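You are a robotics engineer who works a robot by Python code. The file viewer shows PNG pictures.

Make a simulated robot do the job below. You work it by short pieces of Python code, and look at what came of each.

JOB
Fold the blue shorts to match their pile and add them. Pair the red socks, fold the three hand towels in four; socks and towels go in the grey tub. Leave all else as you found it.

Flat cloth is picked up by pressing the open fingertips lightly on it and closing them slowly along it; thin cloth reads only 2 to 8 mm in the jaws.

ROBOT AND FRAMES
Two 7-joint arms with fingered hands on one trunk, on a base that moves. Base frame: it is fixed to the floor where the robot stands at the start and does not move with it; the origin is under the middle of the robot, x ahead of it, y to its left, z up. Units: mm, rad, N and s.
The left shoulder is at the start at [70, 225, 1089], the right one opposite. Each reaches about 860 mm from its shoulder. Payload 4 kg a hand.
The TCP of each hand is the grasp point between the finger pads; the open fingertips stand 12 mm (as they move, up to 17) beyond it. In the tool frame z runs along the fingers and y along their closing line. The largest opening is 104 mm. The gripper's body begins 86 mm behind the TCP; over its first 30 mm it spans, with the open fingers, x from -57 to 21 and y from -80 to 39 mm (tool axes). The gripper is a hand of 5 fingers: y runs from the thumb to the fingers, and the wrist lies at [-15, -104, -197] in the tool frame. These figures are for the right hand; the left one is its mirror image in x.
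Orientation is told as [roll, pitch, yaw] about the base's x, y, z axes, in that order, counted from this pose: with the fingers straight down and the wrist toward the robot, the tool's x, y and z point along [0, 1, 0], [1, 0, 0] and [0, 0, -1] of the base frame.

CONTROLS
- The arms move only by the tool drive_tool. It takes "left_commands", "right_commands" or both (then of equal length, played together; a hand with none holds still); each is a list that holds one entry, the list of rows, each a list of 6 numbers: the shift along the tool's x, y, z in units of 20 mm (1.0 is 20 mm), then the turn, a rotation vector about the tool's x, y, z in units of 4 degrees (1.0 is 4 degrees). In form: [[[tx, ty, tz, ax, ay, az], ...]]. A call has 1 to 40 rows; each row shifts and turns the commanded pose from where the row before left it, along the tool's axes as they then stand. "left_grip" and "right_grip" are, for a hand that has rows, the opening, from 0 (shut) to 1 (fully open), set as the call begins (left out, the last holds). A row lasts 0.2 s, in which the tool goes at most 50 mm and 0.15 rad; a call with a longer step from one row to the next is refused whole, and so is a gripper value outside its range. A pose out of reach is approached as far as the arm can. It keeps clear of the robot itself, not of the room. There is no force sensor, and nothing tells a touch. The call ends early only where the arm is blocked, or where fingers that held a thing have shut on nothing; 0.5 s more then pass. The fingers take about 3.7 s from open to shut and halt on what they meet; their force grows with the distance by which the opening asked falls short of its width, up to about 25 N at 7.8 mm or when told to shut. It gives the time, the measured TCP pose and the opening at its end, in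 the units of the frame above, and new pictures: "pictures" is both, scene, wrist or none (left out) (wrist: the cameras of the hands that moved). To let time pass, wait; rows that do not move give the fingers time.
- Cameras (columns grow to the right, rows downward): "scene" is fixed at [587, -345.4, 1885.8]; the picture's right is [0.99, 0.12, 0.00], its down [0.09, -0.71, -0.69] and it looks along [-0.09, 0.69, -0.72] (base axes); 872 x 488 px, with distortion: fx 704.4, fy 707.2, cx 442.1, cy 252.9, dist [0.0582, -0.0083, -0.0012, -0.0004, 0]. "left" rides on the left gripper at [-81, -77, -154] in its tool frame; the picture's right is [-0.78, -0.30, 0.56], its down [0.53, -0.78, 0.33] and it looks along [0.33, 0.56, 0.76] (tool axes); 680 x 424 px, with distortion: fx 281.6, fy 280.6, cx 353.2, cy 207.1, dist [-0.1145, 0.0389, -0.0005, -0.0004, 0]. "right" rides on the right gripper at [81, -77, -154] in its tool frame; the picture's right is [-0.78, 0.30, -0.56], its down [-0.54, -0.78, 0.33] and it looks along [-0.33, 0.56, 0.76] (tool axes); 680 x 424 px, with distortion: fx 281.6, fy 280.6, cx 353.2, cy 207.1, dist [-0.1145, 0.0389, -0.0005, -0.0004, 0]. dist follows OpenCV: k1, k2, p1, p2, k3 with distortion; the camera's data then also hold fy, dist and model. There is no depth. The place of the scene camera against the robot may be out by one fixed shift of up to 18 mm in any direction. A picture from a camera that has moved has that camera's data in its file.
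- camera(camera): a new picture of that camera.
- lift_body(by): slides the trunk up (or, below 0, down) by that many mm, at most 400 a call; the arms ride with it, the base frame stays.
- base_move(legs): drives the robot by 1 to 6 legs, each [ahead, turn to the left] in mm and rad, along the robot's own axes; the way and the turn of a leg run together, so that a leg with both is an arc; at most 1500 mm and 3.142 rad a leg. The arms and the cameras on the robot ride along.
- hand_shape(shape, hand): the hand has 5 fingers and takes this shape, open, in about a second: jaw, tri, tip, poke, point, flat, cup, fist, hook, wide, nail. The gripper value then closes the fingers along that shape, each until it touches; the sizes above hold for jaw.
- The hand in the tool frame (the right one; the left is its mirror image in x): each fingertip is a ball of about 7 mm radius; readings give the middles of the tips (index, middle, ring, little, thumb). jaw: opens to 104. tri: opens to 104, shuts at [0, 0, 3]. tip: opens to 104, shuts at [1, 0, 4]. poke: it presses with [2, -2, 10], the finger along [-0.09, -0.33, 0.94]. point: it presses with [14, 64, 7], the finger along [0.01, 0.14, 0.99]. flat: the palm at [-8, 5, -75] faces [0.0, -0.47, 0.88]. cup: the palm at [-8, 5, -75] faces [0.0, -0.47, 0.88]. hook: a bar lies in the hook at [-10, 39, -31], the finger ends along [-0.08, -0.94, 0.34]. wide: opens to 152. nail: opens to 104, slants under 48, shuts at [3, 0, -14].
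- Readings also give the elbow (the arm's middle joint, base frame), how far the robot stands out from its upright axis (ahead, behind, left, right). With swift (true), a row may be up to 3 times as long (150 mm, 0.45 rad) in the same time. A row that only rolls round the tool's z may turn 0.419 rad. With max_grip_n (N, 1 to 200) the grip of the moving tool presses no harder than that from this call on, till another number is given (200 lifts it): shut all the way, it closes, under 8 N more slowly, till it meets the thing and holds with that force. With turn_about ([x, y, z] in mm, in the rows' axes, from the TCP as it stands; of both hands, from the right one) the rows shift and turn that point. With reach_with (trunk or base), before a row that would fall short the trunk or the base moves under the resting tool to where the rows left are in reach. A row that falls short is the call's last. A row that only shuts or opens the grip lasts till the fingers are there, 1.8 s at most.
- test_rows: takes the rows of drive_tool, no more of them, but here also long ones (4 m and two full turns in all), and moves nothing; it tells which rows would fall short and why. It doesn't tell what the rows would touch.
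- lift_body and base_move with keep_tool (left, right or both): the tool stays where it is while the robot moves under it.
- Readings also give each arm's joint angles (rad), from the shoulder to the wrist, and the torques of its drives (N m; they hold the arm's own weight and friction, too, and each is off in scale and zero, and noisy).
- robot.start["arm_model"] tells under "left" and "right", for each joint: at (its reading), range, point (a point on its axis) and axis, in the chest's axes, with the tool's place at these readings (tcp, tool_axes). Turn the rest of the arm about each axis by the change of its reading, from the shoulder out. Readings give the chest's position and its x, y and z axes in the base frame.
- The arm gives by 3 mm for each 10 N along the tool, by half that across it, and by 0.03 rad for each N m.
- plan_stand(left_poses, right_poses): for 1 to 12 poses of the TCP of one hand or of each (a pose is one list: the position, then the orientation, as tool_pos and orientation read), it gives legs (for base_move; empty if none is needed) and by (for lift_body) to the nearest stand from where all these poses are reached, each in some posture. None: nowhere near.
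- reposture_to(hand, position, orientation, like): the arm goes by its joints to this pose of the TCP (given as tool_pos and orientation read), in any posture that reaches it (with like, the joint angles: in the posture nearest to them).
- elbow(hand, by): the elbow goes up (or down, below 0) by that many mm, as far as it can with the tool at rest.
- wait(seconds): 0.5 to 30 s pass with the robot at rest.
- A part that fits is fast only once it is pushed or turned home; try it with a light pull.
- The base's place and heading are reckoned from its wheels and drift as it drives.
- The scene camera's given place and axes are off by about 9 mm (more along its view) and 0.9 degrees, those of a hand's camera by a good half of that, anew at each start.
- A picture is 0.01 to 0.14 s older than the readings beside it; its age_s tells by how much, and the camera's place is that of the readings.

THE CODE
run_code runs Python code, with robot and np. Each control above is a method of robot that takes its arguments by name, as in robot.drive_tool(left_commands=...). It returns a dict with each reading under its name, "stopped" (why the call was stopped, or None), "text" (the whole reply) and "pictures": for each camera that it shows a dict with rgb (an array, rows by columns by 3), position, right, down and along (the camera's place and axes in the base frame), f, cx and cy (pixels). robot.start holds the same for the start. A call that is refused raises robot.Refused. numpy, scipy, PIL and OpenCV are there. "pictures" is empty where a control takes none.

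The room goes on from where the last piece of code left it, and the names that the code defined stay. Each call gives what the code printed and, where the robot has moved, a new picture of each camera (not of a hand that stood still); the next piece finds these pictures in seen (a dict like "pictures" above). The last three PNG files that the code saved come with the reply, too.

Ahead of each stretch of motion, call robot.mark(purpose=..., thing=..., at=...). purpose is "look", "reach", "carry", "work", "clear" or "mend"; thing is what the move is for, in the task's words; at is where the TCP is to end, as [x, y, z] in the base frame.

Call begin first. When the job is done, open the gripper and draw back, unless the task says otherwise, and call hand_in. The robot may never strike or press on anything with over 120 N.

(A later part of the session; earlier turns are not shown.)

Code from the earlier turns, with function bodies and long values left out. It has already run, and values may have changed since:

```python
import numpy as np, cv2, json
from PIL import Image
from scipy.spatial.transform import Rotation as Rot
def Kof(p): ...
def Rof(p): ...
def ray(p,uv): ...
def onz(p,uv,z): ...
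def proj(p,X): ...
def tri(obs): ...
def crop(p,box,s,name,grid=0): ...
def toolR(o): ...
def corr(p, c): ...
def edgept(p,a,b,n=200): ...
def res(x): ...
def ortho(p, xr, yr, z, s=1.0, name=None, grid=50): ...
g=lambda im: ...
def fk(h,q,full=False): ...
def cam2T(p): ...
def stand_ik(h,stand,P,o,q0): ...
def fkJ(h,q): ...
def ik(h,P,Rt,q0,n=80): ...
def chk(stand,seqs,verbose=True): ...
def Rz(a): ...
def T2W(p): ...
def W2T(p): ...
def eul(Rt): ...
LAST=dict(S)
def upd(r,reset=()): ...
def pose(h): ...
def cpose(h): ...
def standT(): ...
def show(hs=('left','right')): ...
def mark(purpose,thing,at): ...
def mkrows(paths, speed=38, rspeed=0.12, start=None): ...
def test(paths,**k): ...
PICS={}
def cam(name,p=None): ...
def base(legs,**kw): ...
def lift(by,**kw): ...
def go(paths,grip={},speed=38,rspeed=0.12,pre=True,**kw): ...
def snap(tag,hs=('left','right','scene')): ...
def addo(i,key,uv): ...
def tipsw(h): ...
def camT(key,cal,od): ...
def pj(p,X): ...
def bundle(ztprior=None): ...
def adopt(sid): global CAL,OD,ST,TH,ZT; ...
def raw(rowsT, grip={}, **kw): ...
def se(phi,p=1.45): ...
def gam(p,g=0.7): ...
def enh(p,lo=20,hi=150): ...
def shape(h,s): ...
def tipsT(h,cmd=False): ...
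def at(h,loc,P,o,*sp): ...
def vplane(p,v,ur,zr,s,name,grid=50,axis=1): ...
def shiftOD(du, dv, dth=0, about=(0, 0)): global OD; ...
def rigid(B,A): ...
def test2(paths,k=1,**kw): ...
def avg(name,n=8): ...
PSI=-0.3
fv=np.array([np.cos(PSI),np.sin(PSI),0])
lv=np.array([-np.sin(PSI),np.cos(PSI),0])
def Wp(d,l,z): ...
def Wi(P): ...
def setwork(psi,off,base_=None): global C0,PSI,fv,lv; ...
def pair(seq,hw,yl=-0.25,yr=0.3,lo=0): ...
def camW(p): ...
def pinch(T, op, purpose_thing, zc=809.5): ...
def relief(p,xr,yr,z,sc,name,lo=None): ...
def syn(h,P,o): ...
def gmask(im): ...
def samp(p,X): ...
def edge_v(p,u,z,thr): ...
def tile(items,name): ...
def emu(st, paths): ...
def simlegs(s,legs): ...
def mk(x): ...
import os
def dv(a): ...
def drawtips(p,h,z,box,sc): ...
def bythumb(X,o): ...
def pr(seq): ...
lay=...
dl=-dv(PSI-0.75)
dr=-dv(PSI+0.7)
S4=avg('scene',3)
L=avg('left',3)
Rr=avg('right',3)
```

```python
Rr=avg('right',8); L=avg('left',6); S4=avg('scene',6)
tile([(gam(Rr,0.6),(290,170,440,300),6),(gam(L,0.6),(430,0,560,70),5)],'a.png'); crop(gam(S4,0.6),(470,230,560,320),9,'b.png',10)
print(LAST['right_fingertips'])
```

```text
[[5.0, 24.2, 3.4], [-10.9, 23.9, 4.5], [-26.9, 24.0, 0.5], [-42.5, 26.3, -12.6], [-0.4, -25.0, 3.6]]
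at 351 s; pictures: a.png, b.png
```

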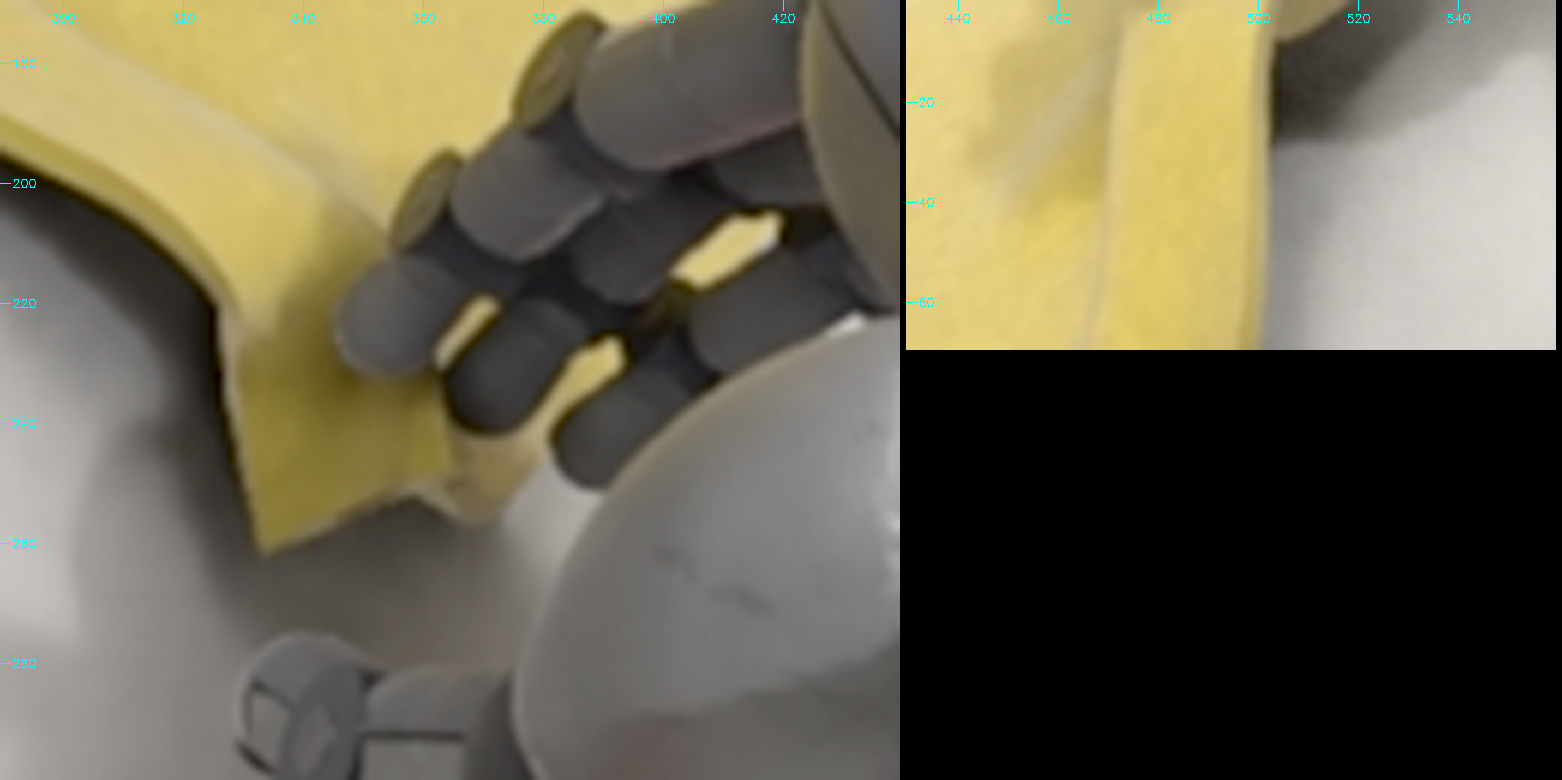

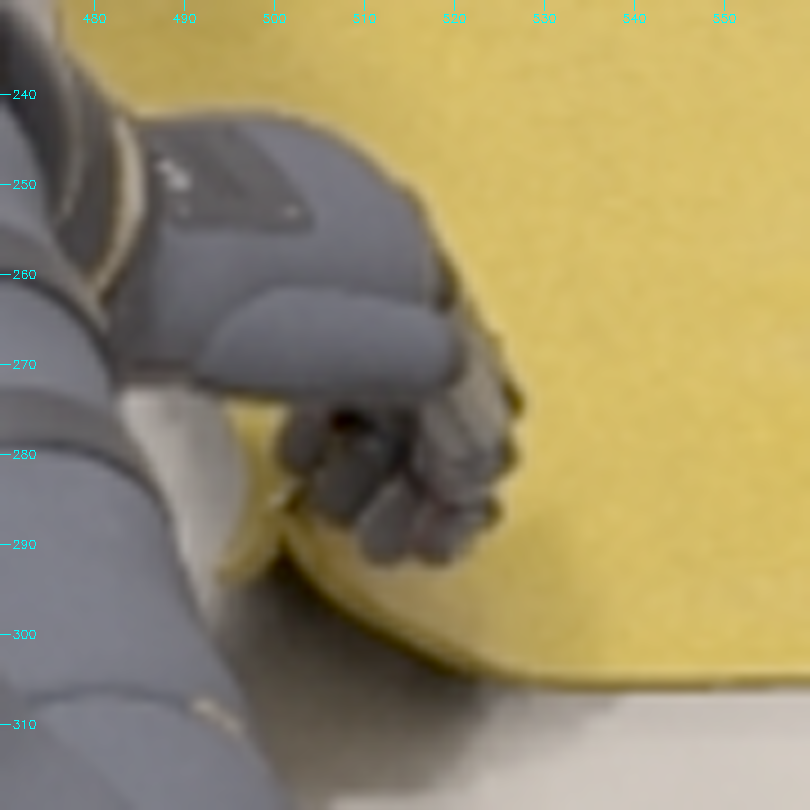

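```python
for nm,ob in dict(tip=[(Rr,(333.3,261.3)),(S4,(494.3,293.5))],kink=[(Rr,(360,251)),(S4,(500.5,285))],edge=[(Rr,(369,256)),(S4,(502,289))]).items():
    X,e=tri(ob); print(nm,Wi(X).round(),np.round(e,1))
print([Wi(t).round() for t in tipsT('right')])
```

```text
tip [ 329. -133.  817.] [0.5 0.5]
kink [ 339. -135.  842.] [1.5 1.5]
edge [ 342. -143.  841.] [0. 0.]
[array([ 346., -117.,  843.]), array([ 353., -131.,  842.]), array([ 361., -145.,  846.]), array([ 370., -158.,  859.]), array([ 305., -145.,  841.])]
at 351 s; pictures: none, as the robot has not moved
```

```python
yw=PSI+0.5; o1=[0,-0.16,yw]
fing=Wp(333,-128,0)   # where the index/middle pair is to stand
def byfing(X,o,op): return np.array(X,float)-toolR(o)@np.array([-2.5,7+op/2,4])
def byth(X,o,op): return np.array(X,float)-toolR(o)@np.array([0,-7.5-op/2,3])
A=byfing(fing+[0,0,820],o1,15)
mark('mend','yellow hand towel',A)
go({'right':[(A,o1,7)]},grip={'right':15},rspeed=0.05)
print([Wi(t).round() for t in tipsT('right')],LAST['right_opening'])
Rr=avg('right',4); S4=avg('scene',4)
tile([(gam(Rr,0.6),(290,190,440,320),6),(gam(S4,0.6),(460,250,550,330),8)],'a.png')
```

```text
[array([ 330., -118.,  820.]), array([ 339., -134.,  820.]), array([ 345., -148.,  823.]), array([ 353., -163.,  836.]), array([ 307., -139.,  815.])] 14.7
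at 352 s; pictures: scene, right, a.png
```

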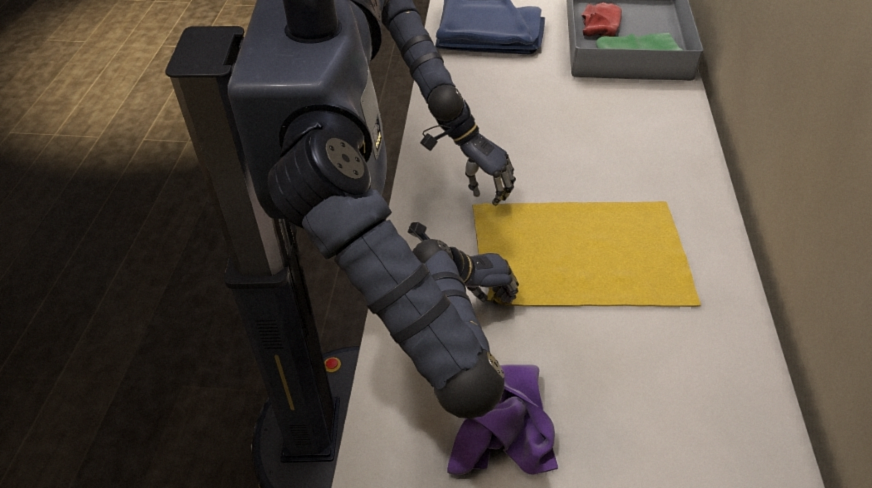

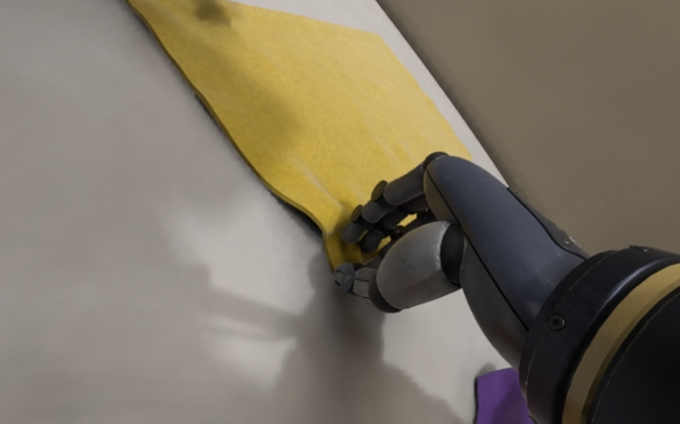

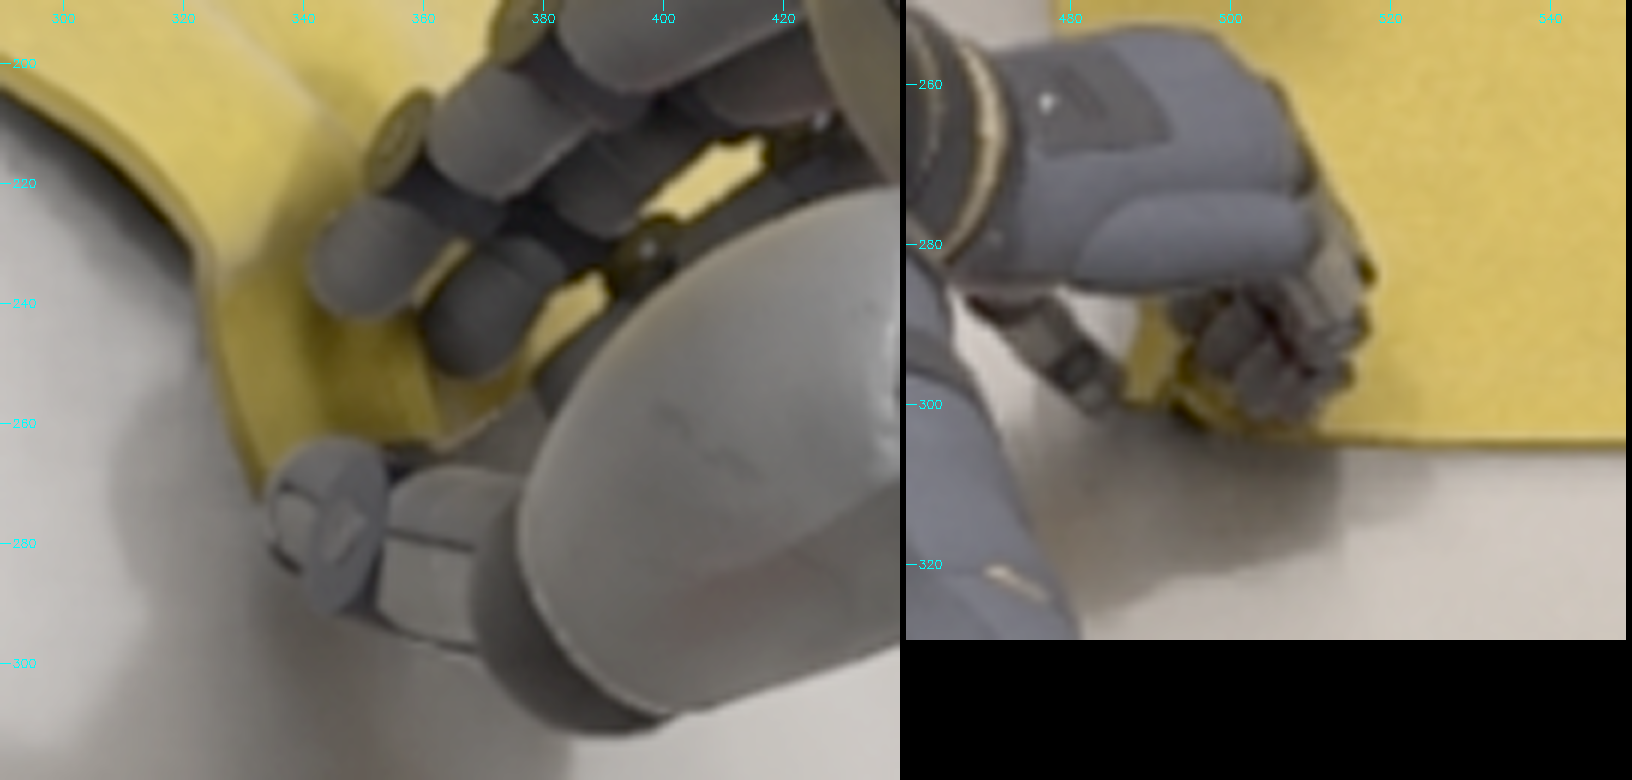

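```python
th=tipsT('right')[4].copy(); th[2]=806.5
go({'right':[(byth(th,o1,15),o1,5)]})
print([Wi(t).round() for t in tipsT('right')])
R1=avg('right',2)
o2=[0,-0.4,yw]
go({'right':[(byth(th,[0,-0.28,yw],27),[0,-0.28,yw]),(byth(th,o2,36),o2)]},grip={'right':36},rspeed=0.07)
print([Wi(t).round() for t in tipsT('right')],LAST['right_opening'])
Rr=avg('right',4); S4=avg('scene',4)
tile([(gam(R1,0.6),(290,190,420,320),4),(gam(Rr,0.6),(290,190,420,320),4),(gam(S4,0.6),(460,250,550,330),7)],'a.png')
```

```text
[array([ 330., -119.,  813.]), array([ 340., -133.,  814.]), array([ 347., -147.,  816.]), array([ 355., -162.,  829.]), array([ 308., -138.,  809.])]
[array([ 345., -110.,  829.]), array([ 353., -125.,  829.]), array([ 361., -140.,  831.]), array([ 365., -155.,  844.]), array([ 305., -139.,  809.])] 38.4
at 354 s; pictures: scene, right, a.png
```

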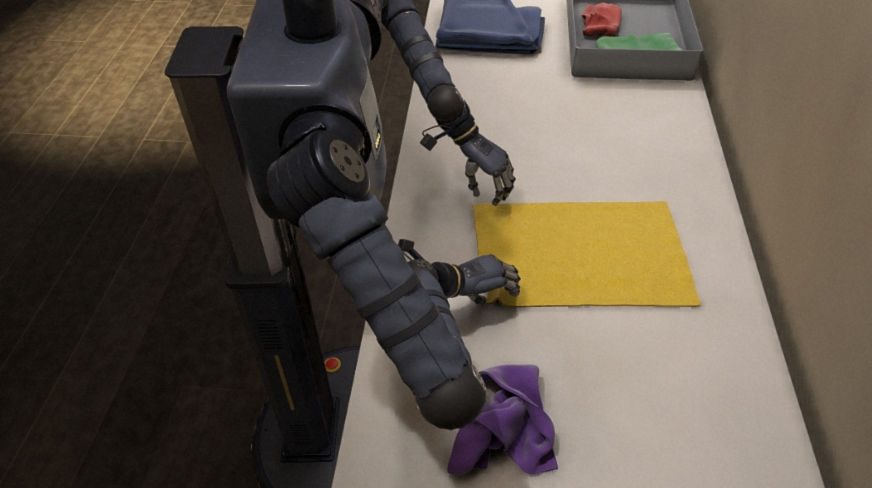

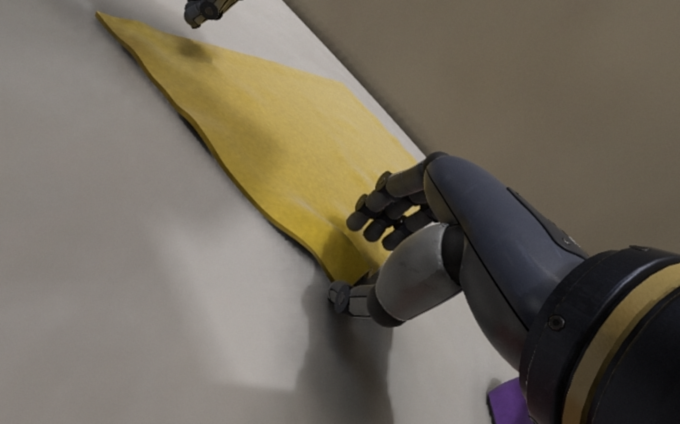

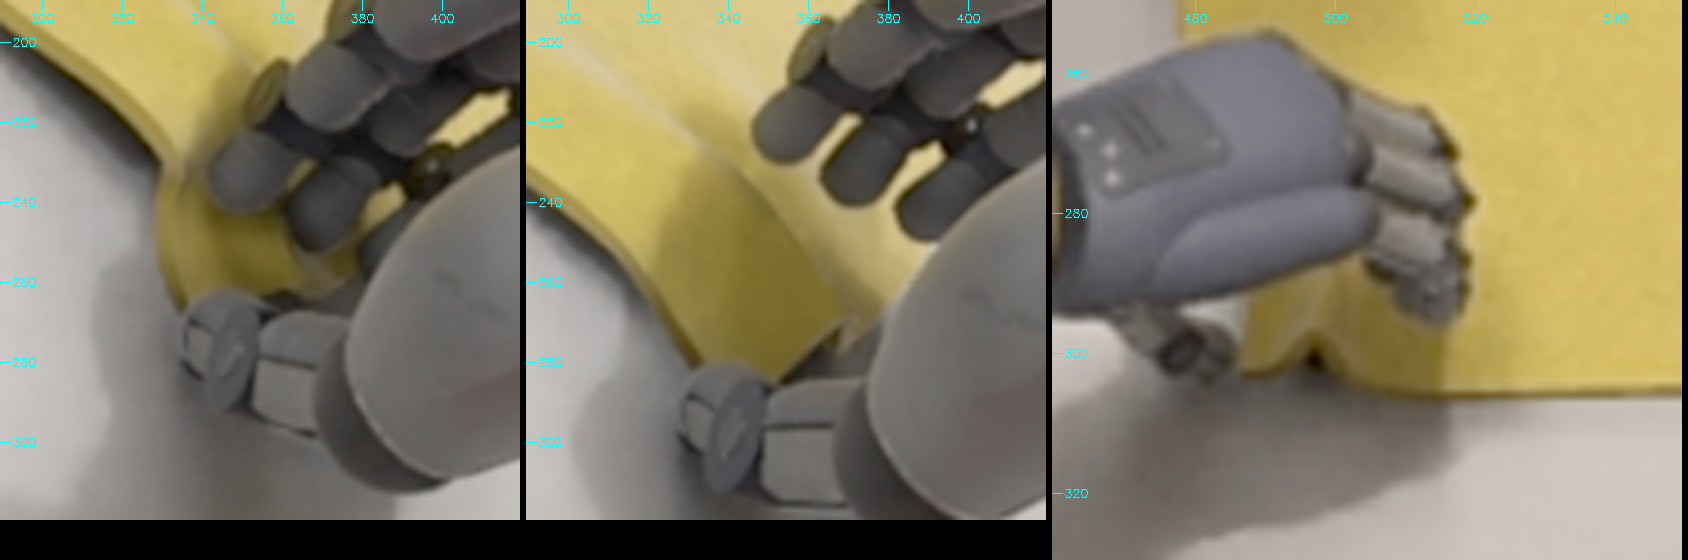

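```python
def tilt(o,th): return Rot.from_rotvec(fv*th).as_matrix()@toolR(o)
oLf=[0.07,0,PSI-1.47]; oRn=[0,0,PSI+1.57]; dL,dR=692,327; lp=4
def two(seq,dl=None,dr=None):
    return {'left':[(Wp(dl or dL,l,z),tilt(oLf,th),sp) for l,z,th,sp in seq],'right':[(Wp(dr or dR,l,z),tilt(oRn,th),sp) for l,z,th,sp in seq]}
s=standT(); st2=(s[0],s[1],s[2],1165)
app={'left':[(Wp(480,120,960),[0,0,PSI-0.9]),(Wp(dL,lp,965),oLf)],'right':[(Wp(320,-90,930),[0,-0.1,PSI+0.9]),(Wp(dR,lp,965),oRn)]}
test2(app)
for seq in ([(lp,850,0,30),(lp,809,0,20),(20,900,0,25),(110,975,0,25),(85,940,.2,20),(-25,842,.45,20),(-70,820,.5,15),(-110,817,.5,12)],):
    P=emu(st2,two(seq)); test2({h:app[h]+P[h] for h in P})
    for l2 in (-30,-70):
        P2=emu(st2,{'right':two(seq)['right']+[(Wp(dR,-120,870),tilt(oRn,.2)),(Wp(515,l2,880),[0,0,PSI+0.2]),(Wp(515,l2,812),[0,0,PSI]),(Wp(515,l2,1100),[0,0,PSI])]})
        test2({'right':app['right']+P2['right']})
for st in [(225,950,1.5,1165),(225,1050,1.5,1165),(225,1150,1.5,1165)]:
    print(st,chk(st,{'right':[((900,1400,1120),[0,-0.3,0.6]),((1062,1430,1090),[0,-0.6,0]),((925,1430,910),[0,-0.5,0]),((876,1430,857),[0,-0.27,0])]},False))
for st in [(225,1300,1.5,1165),(225,1400,1.5,1165),(260,1380,1.1,1165),(260,1300,1.1,1165)]:
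    print(st,chk(st,{'right':[((900,1600,1120),[0,-0.3,1.5]),((1022,1735,1060),[0,-0.6,1.57]),((1022,1600,882),[0,-0.5,1.57]),((1022,1550,829),[0,-0.27,1.57])]},False))
```

```text
13 rows: every row is in reach
41 rows: left hand would fall short: row 35, 36, 37, 38, 39, 40 (row 35: joint 4 at its end (1 is at the shoulder); short by 15.0 mm and 0.017 rad; no clear posture reaches the last pose from here; it does with the base 100.0 mm ahead and 0.0 to the left; it does with the tool turned by [0.122, -0.454, -0.244] rad about the base axes; with reach_with the robot looks for a place from which the rows are in reach)
107 rows: every row is in reach
107 rows: every row is in reach
(225, 950, 1.5, 1165) 4.954756834443171
(225, 1050, 1.5, 1165) 3.8131724593878115e-13
(225, 1150, 1.5, 1165) 2.5579538487363607e-13
(225, 1300, 1.5, 1165) 3.595093471822542e-13
(225, 1400, 1.5, 1165) 2.5579538487363607e-13
(260, 1380, 1.1, 1165) 2.7847474288855413e-13
(260, 1300, 1.1, 1165) 2.7847474288855413e-13
at 354 s; pictures: scene
```

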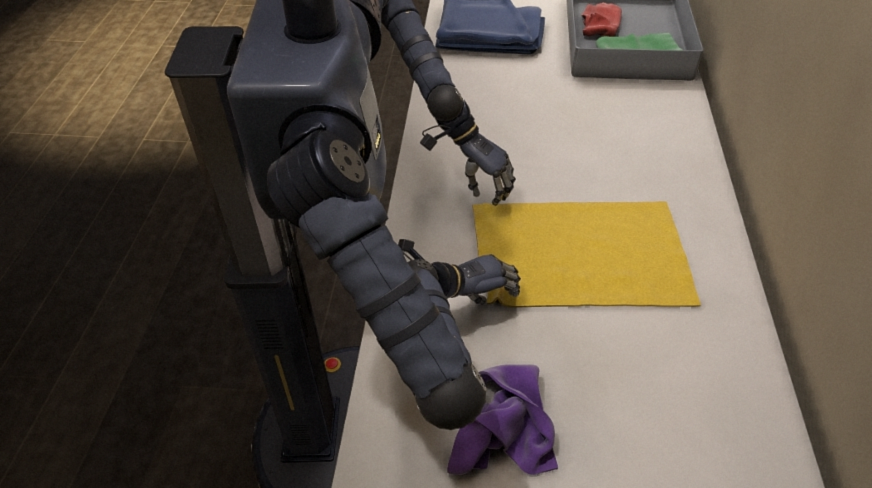

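```python
for dL_,le,th in [(692,-50,0.45),(688,-50,0.45),(688,-70,0.35),(688,-30,0.45)]:
    seq=[(lp,850,0,30),(lp,809,0,20),(30,900,0,25),(le+205,970,0,25),(le+178,940,.15,20),(le+70,842,th,20),(le+27,820,th,15),(le,817,th,12),(le-15,817,th,12)]
    P=emu(st2,two(seq,dL_)); print(dL_,le,th); test2({h:app[h]+P[h] for h in P})
for l2 in (30,10):
    P2=emu(st2,{'right':two(seq)['right']+[(Wp(dR,-60,870),tilt(oRn,.2)),(Wp(515,l2,880),[0,0,PSI+0.2]),(Wp(515,l2,812),[0,0,PSI]),(Wp(515,l2,1100),[0,0,PSI])]})
    test2({'right':app['right']+P2['right']})
```

```text
692 -50 0.45
42 rows: left hand would fall short: row 38, 39, 40 (row 38: joint 4 at its end (1 is at the shoulder); short by 12.0 mm and 0.0 rad; the last pose is in reach with the trunk moved by -100.0 mm; with reach_with the robot looks for a place from which the rows are in reach)
688 -50 0.45
41 rows: left hand would fall short: row 39, 40 (row 39: joint 4 at its end (1 is at the shoulder); short by 12.0 mm and 0.0 rad; the last pose is in reach with the trunk moved by -50.0 mm; with reach_with the robot looks for a place from which the rows are in reach)
688 -70 0.35
41 rows: left hand would fall short: row 39, 40 (row 39: joint 4 at its end (1 is at the shoulder); short by 12.0 mm and 0.0 rad; the last pose is in reach with the trunk moved by -50.0 mm; with reach_with the robot looks for a place from which the rows are in reach)
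688 -30 0.45
42 rows: every row is in reach
109 rows: every row is in reach
109 rows: every row is in reach
at 354 s; pictures: scene
```

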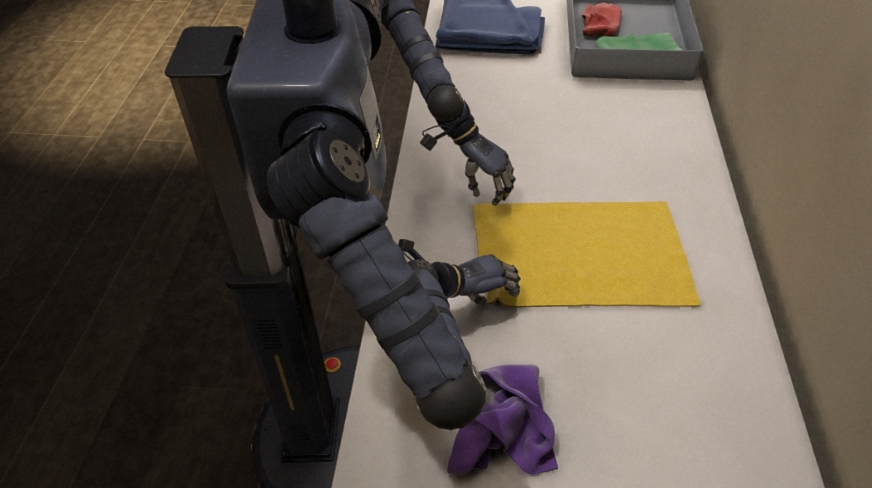

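```python
dL=689; dR=327
mark('mend','yellow hand towel',Wp(315,-140,820))
dd=-9*fv-13*lv
raw({'right':[dd/3]*3+[[0,0,6]]})
mark('reach','yellow hand towel',Wp(dR,lp,810))
app={'left':[(Wp(360,130,880),[0,0,PSI-0.6]),(Wp(500,110,950),[0,0,PSI-0.95]),(Wp(dL,lp,965),oLf)],'right':[(Wp(322,-135,870),[0,-0.3,PSI+0.6]),(Wp(322,-90,940),[0,-0.1,PSI+1.0]),(Wp(dR,lp,965),oRn)]}
go(app,grip={'left':44,'right':44})
lift(1165-standT()[3]); show()
S4=avg('scene',4); L=avg('left',3); Rr=avg('right',3)
ims=[]
for i,p in enumerate((S4,L,Rr)): ortho(camW(p),(260,780),(-200,200),804,1.5,f't{i}.png',50); ims.append(np.array(Image.open(f't{i}.png'))); os.remove(f't{i}.png')
Image.fromarray(np.hstack(ims)).save('a.png')
```

```text
left at [941.4 694.3 851.7] [ 0.07 -0.   -1.37] cmd [941.4 694.3 851.7] open 43.0 q [ 1.26  0.26 -1.17  0.63  1.73 -1.21 -1.29] elbow [ 617.  852. 1074.]
right at [583.4 664.1 849.3] [-0.    0.01  1.65] cmd [583.4 664.1 849.3] open 44.2 q [ 1.66  0.2  -2.04  2.02  1.12 -0.52  0.5 ] elbow [ 684.  294. 1183.]
stand [ 265.61  529.52    0.09 1164.8 ] t 361.2 stopped None
at 361 s; pictures: scene, right, left, a.png
```

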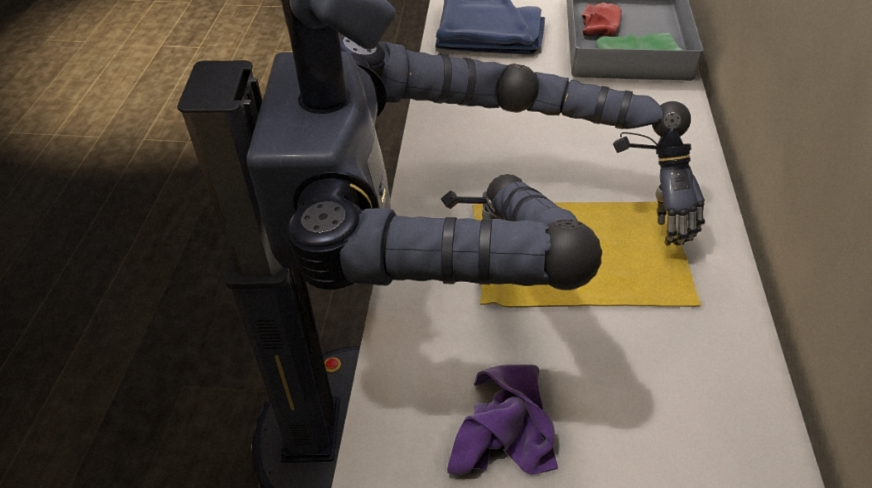

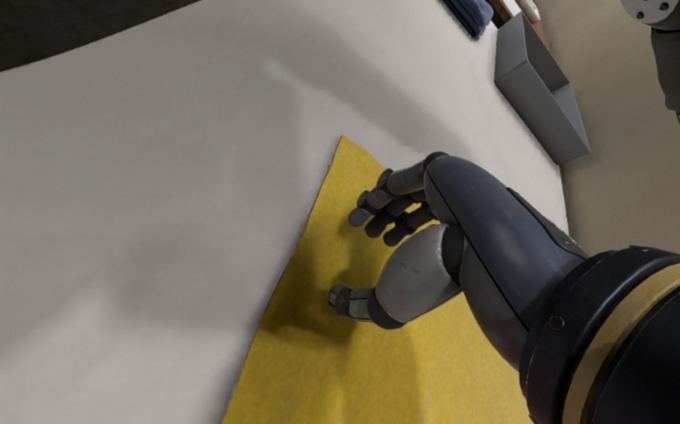

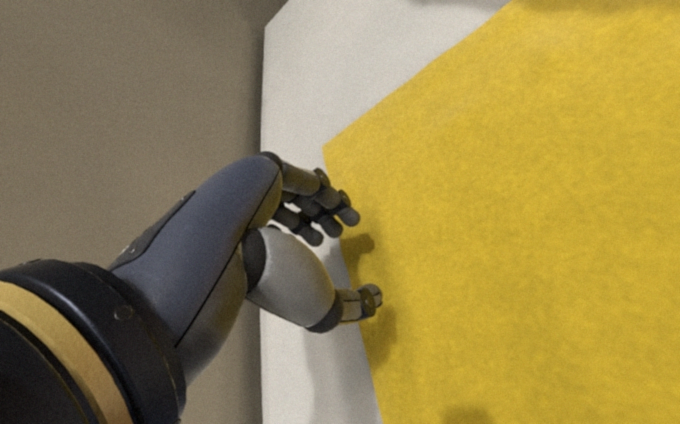

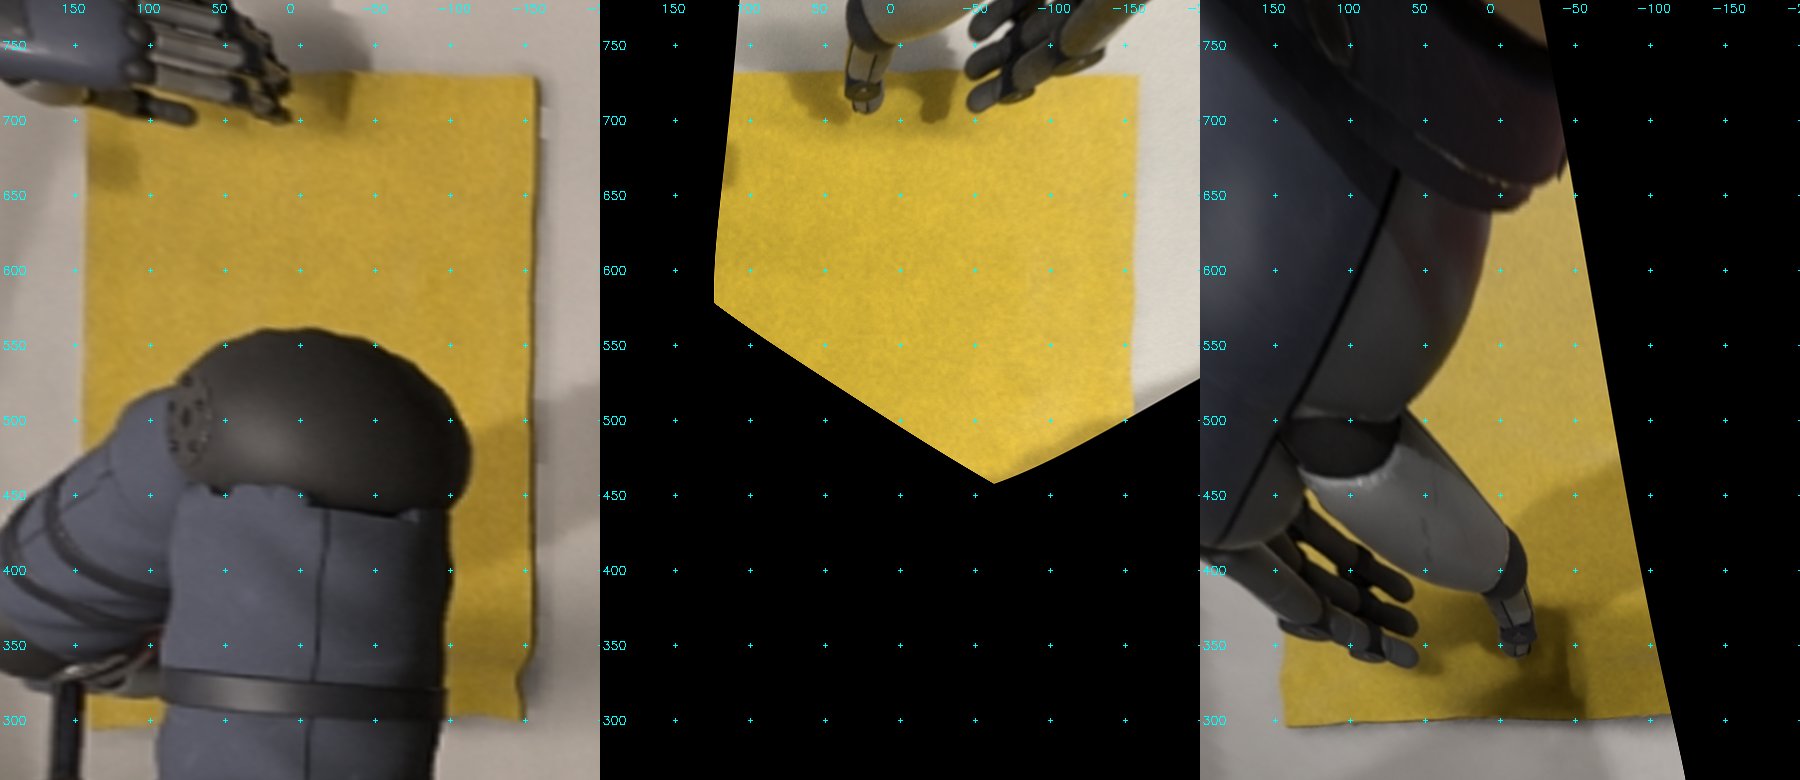

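```python
lp=3; dR=329
oLf=[0.07,-0.005,PSI-1.47]; oRn=[0,-0.02,PSI+1.57]
pinch({'left':(Wp(dL,lp,0),oLf),'right':(Wp(dR,lp,0),oRn)},44,'yellow hand towel')
show(); print(LAST['left_fingertips'],LAST['right_fingertips'])
S4=avg('scene',4); L=avg('left',3); Rr=avg('right',3)
def orth3(ps,dr,lr,z,sc,name):
    ims=[]
    for i,p in enumerate(ps): ortho(camW(p),dr,lr,z,sc,'t.png',50); ims.append(np.array(Image.open('t.png')))
    os.remove('t.png'); Image.fromarray(np.hstack(ims)).save(name)
orth3((S4,L,Rr),(260,780),(-200,200),804,1.5,'a.png')
```

```text
pressed {'left': np.float64(5.1), 'right': np.float64(4.5)}
left tips y [ 6.2  3.3  0.5  1.1 -9.8]
right tips y [  1.8   2.3   0.1   1.6 -11.9]
left at [943.  690.6 814.8] [ 0.08 -0.01 -1.39] cmd [942.8 693.1 809.5] open 0.0 q [ 1.23  0.17 -1.14  0.46  1.73 -1.19 -1.42] elbow [ 621.  826. 1063.]
right at [582.2 662.9 813.9] [-0.   -0.02  1.67] cmd [584.2 661.2 809.5] open 0.0 q [ 1.55  0.21 -2.07  1.97  1.   -0.48  0.49] elbow [ 683.  289. 1148.]
stand [ 265.61  529.52    0.09 1164.9 ] t 366.3 stopped None
[[-3.0, 6.2, 3.1], [7.9, 3.3, 5.6], [27.3, 0.5, 1.3], [42.8, 1.1, -11.4], [0.3, -9.8, 2.4]] [[7.4, 1.8, 4.2], [-14.4, 2.3, 3.6], [-27.8, 0.1, -0.2], [-42.2, 1.6, -13.2], [-1.5, -11.9, 1.9]]
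at 366 s; pictures: scene, right, left, a.png
```

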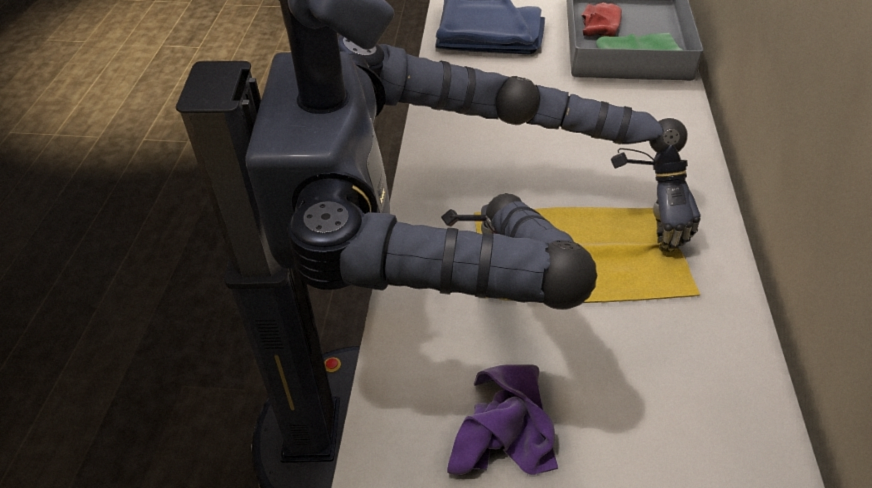

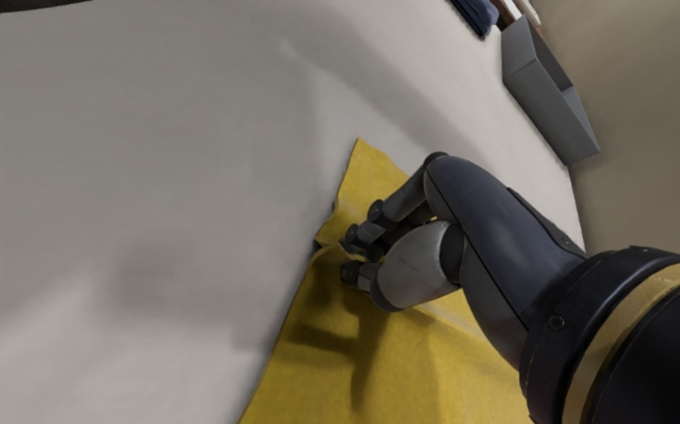

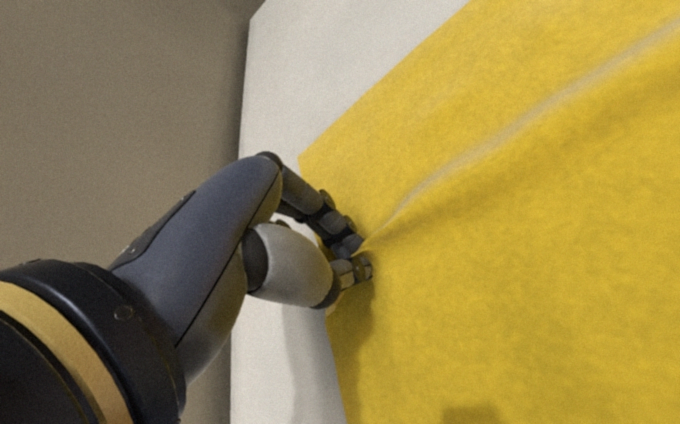

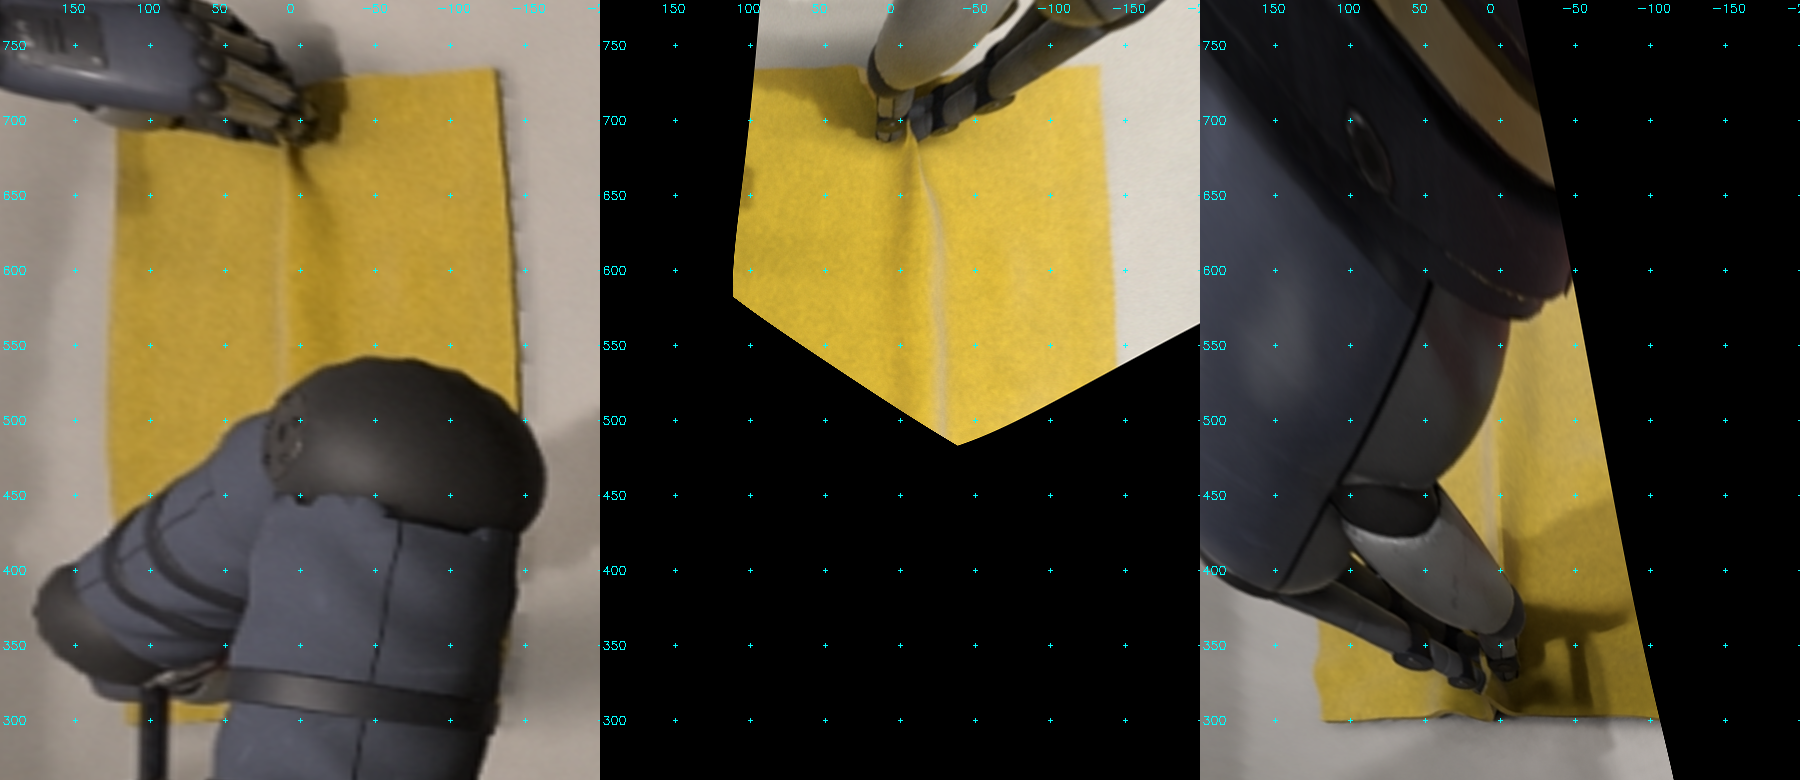

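```python
oLf=[0.07,0,PSI-1.47]; oRn=[0,0,PSI+1.57]; dL=690; dR=328
mark('work','yellow hand towel',Wp(dR,170,985))
go(two([(4,835,0,10),(20,910,0,22),(80,980,0,24),(170,988,0,20)]))
show(); S4=avg('scene',3); L=avg('left',3); Rr=avg('right',3); PICS['y5']={'left':L,'right':Rr,'scene':S4}
crop(gam(S4,0.8),(440,80,740,280),4,'a.png',20)
```

```text
left at [929.6 858.2 986.8] [ 0.07  0.   -1.39] cmd [929.  859.5 988. ] open 0.0 q [ 1.49  0.44 -1.07  0.47  1.75 -1.58 -1.47] elbow [ 607.  909. 1151.]
right at [568.4 827.2 986.8] [-0.   -0.    1.66] cmd [568.4 827.5 988. ] open 0.0 q [ 1.67 -0.19 -1.6   1.59  1.5  -0.89  0.26] elbow [ 664.  422. 1196.]
stand [ 265.61  529.52    0.09 1165.4 ] t 370.1 stopped None
at 372 s; pictures: scene, right, left, a.png
```

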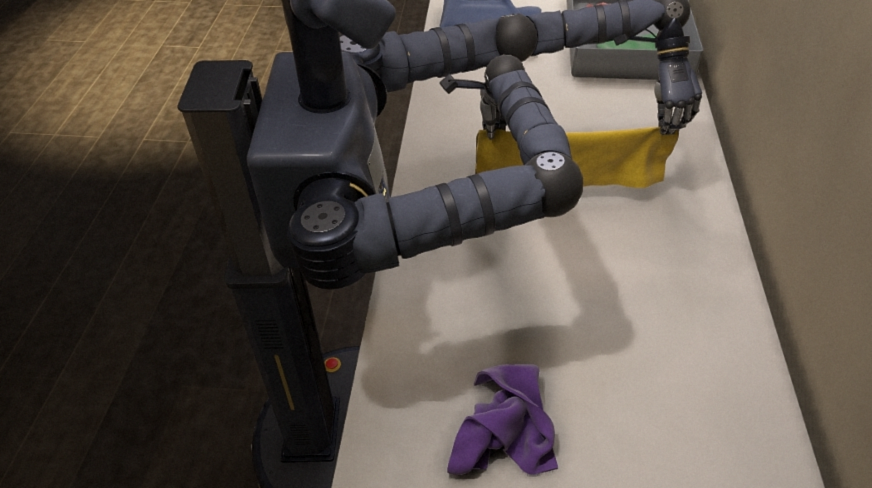

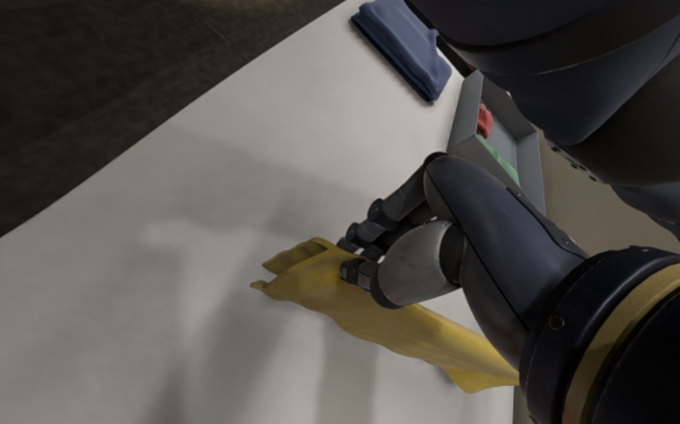

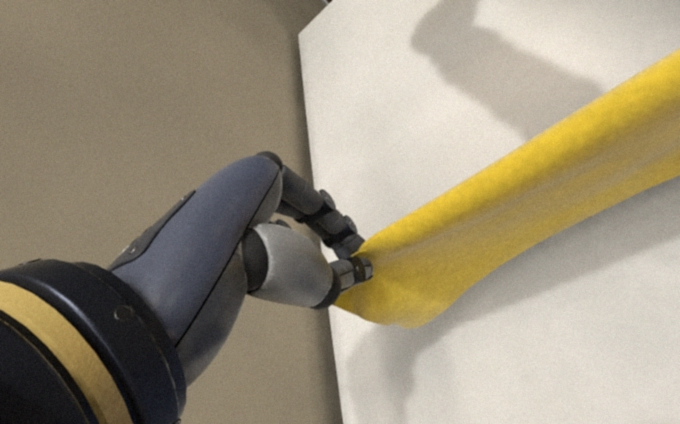

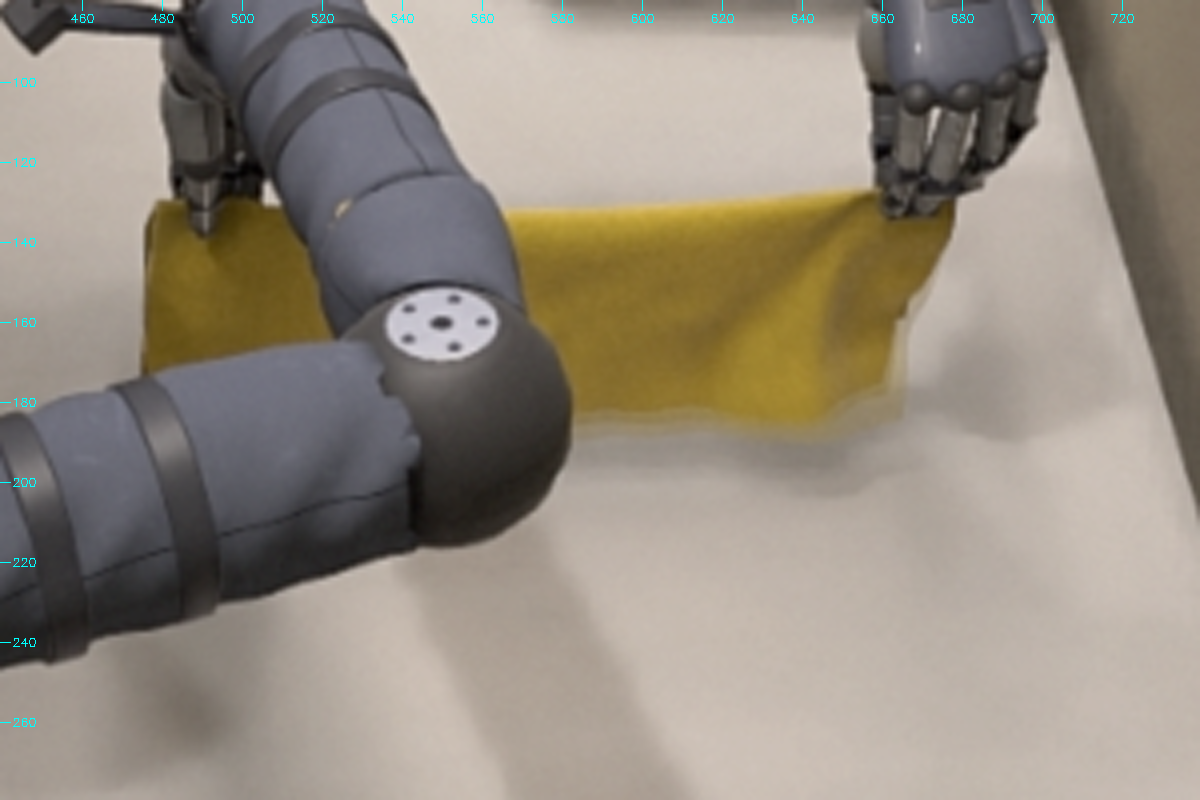

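```python
dL=689
mark('work','yellow hand towel',Wp(dR,-30,817))
go(two([(161,966,0.04,16),(137,938,.15,18),(35,842,.45,20),(-5,821,.45,15),(-30,817,.45,12)]))
show(); S4=avg('scene',3); L=avg('left',3); Rr=avg('right',3); PICS['y6']={'left':L,'right':Rr,'scene':S4}
orth3((S4,L,Rr),(260,780),(-120,220),808,1.7,'a.png')
```

```text
left at [944.3 659.5 816. ] [ 0.12  0.44 -1.38] cmd [945.7 660.2 817. ] open 0.0 q [ 1.34 -0.14 -1.32  0.2   1.4  -1.23 -1.23] elbow [ 634.  722. 1097.]
right at [585.5 628.9 819.1] [-0.   -0.45  1.66] cmd [586.1 628.3 817. ] open 0.0 q [ 1.22  0.61 -1.94  2.05  0.89 -0.13  0.15] elbow [ 630.  161. 1063.]
stand [ 265.61  529.52    0.09 1165.6 ] t 375.7 stopped None
at 377 s; pictures: scene, right, left, a.png
```

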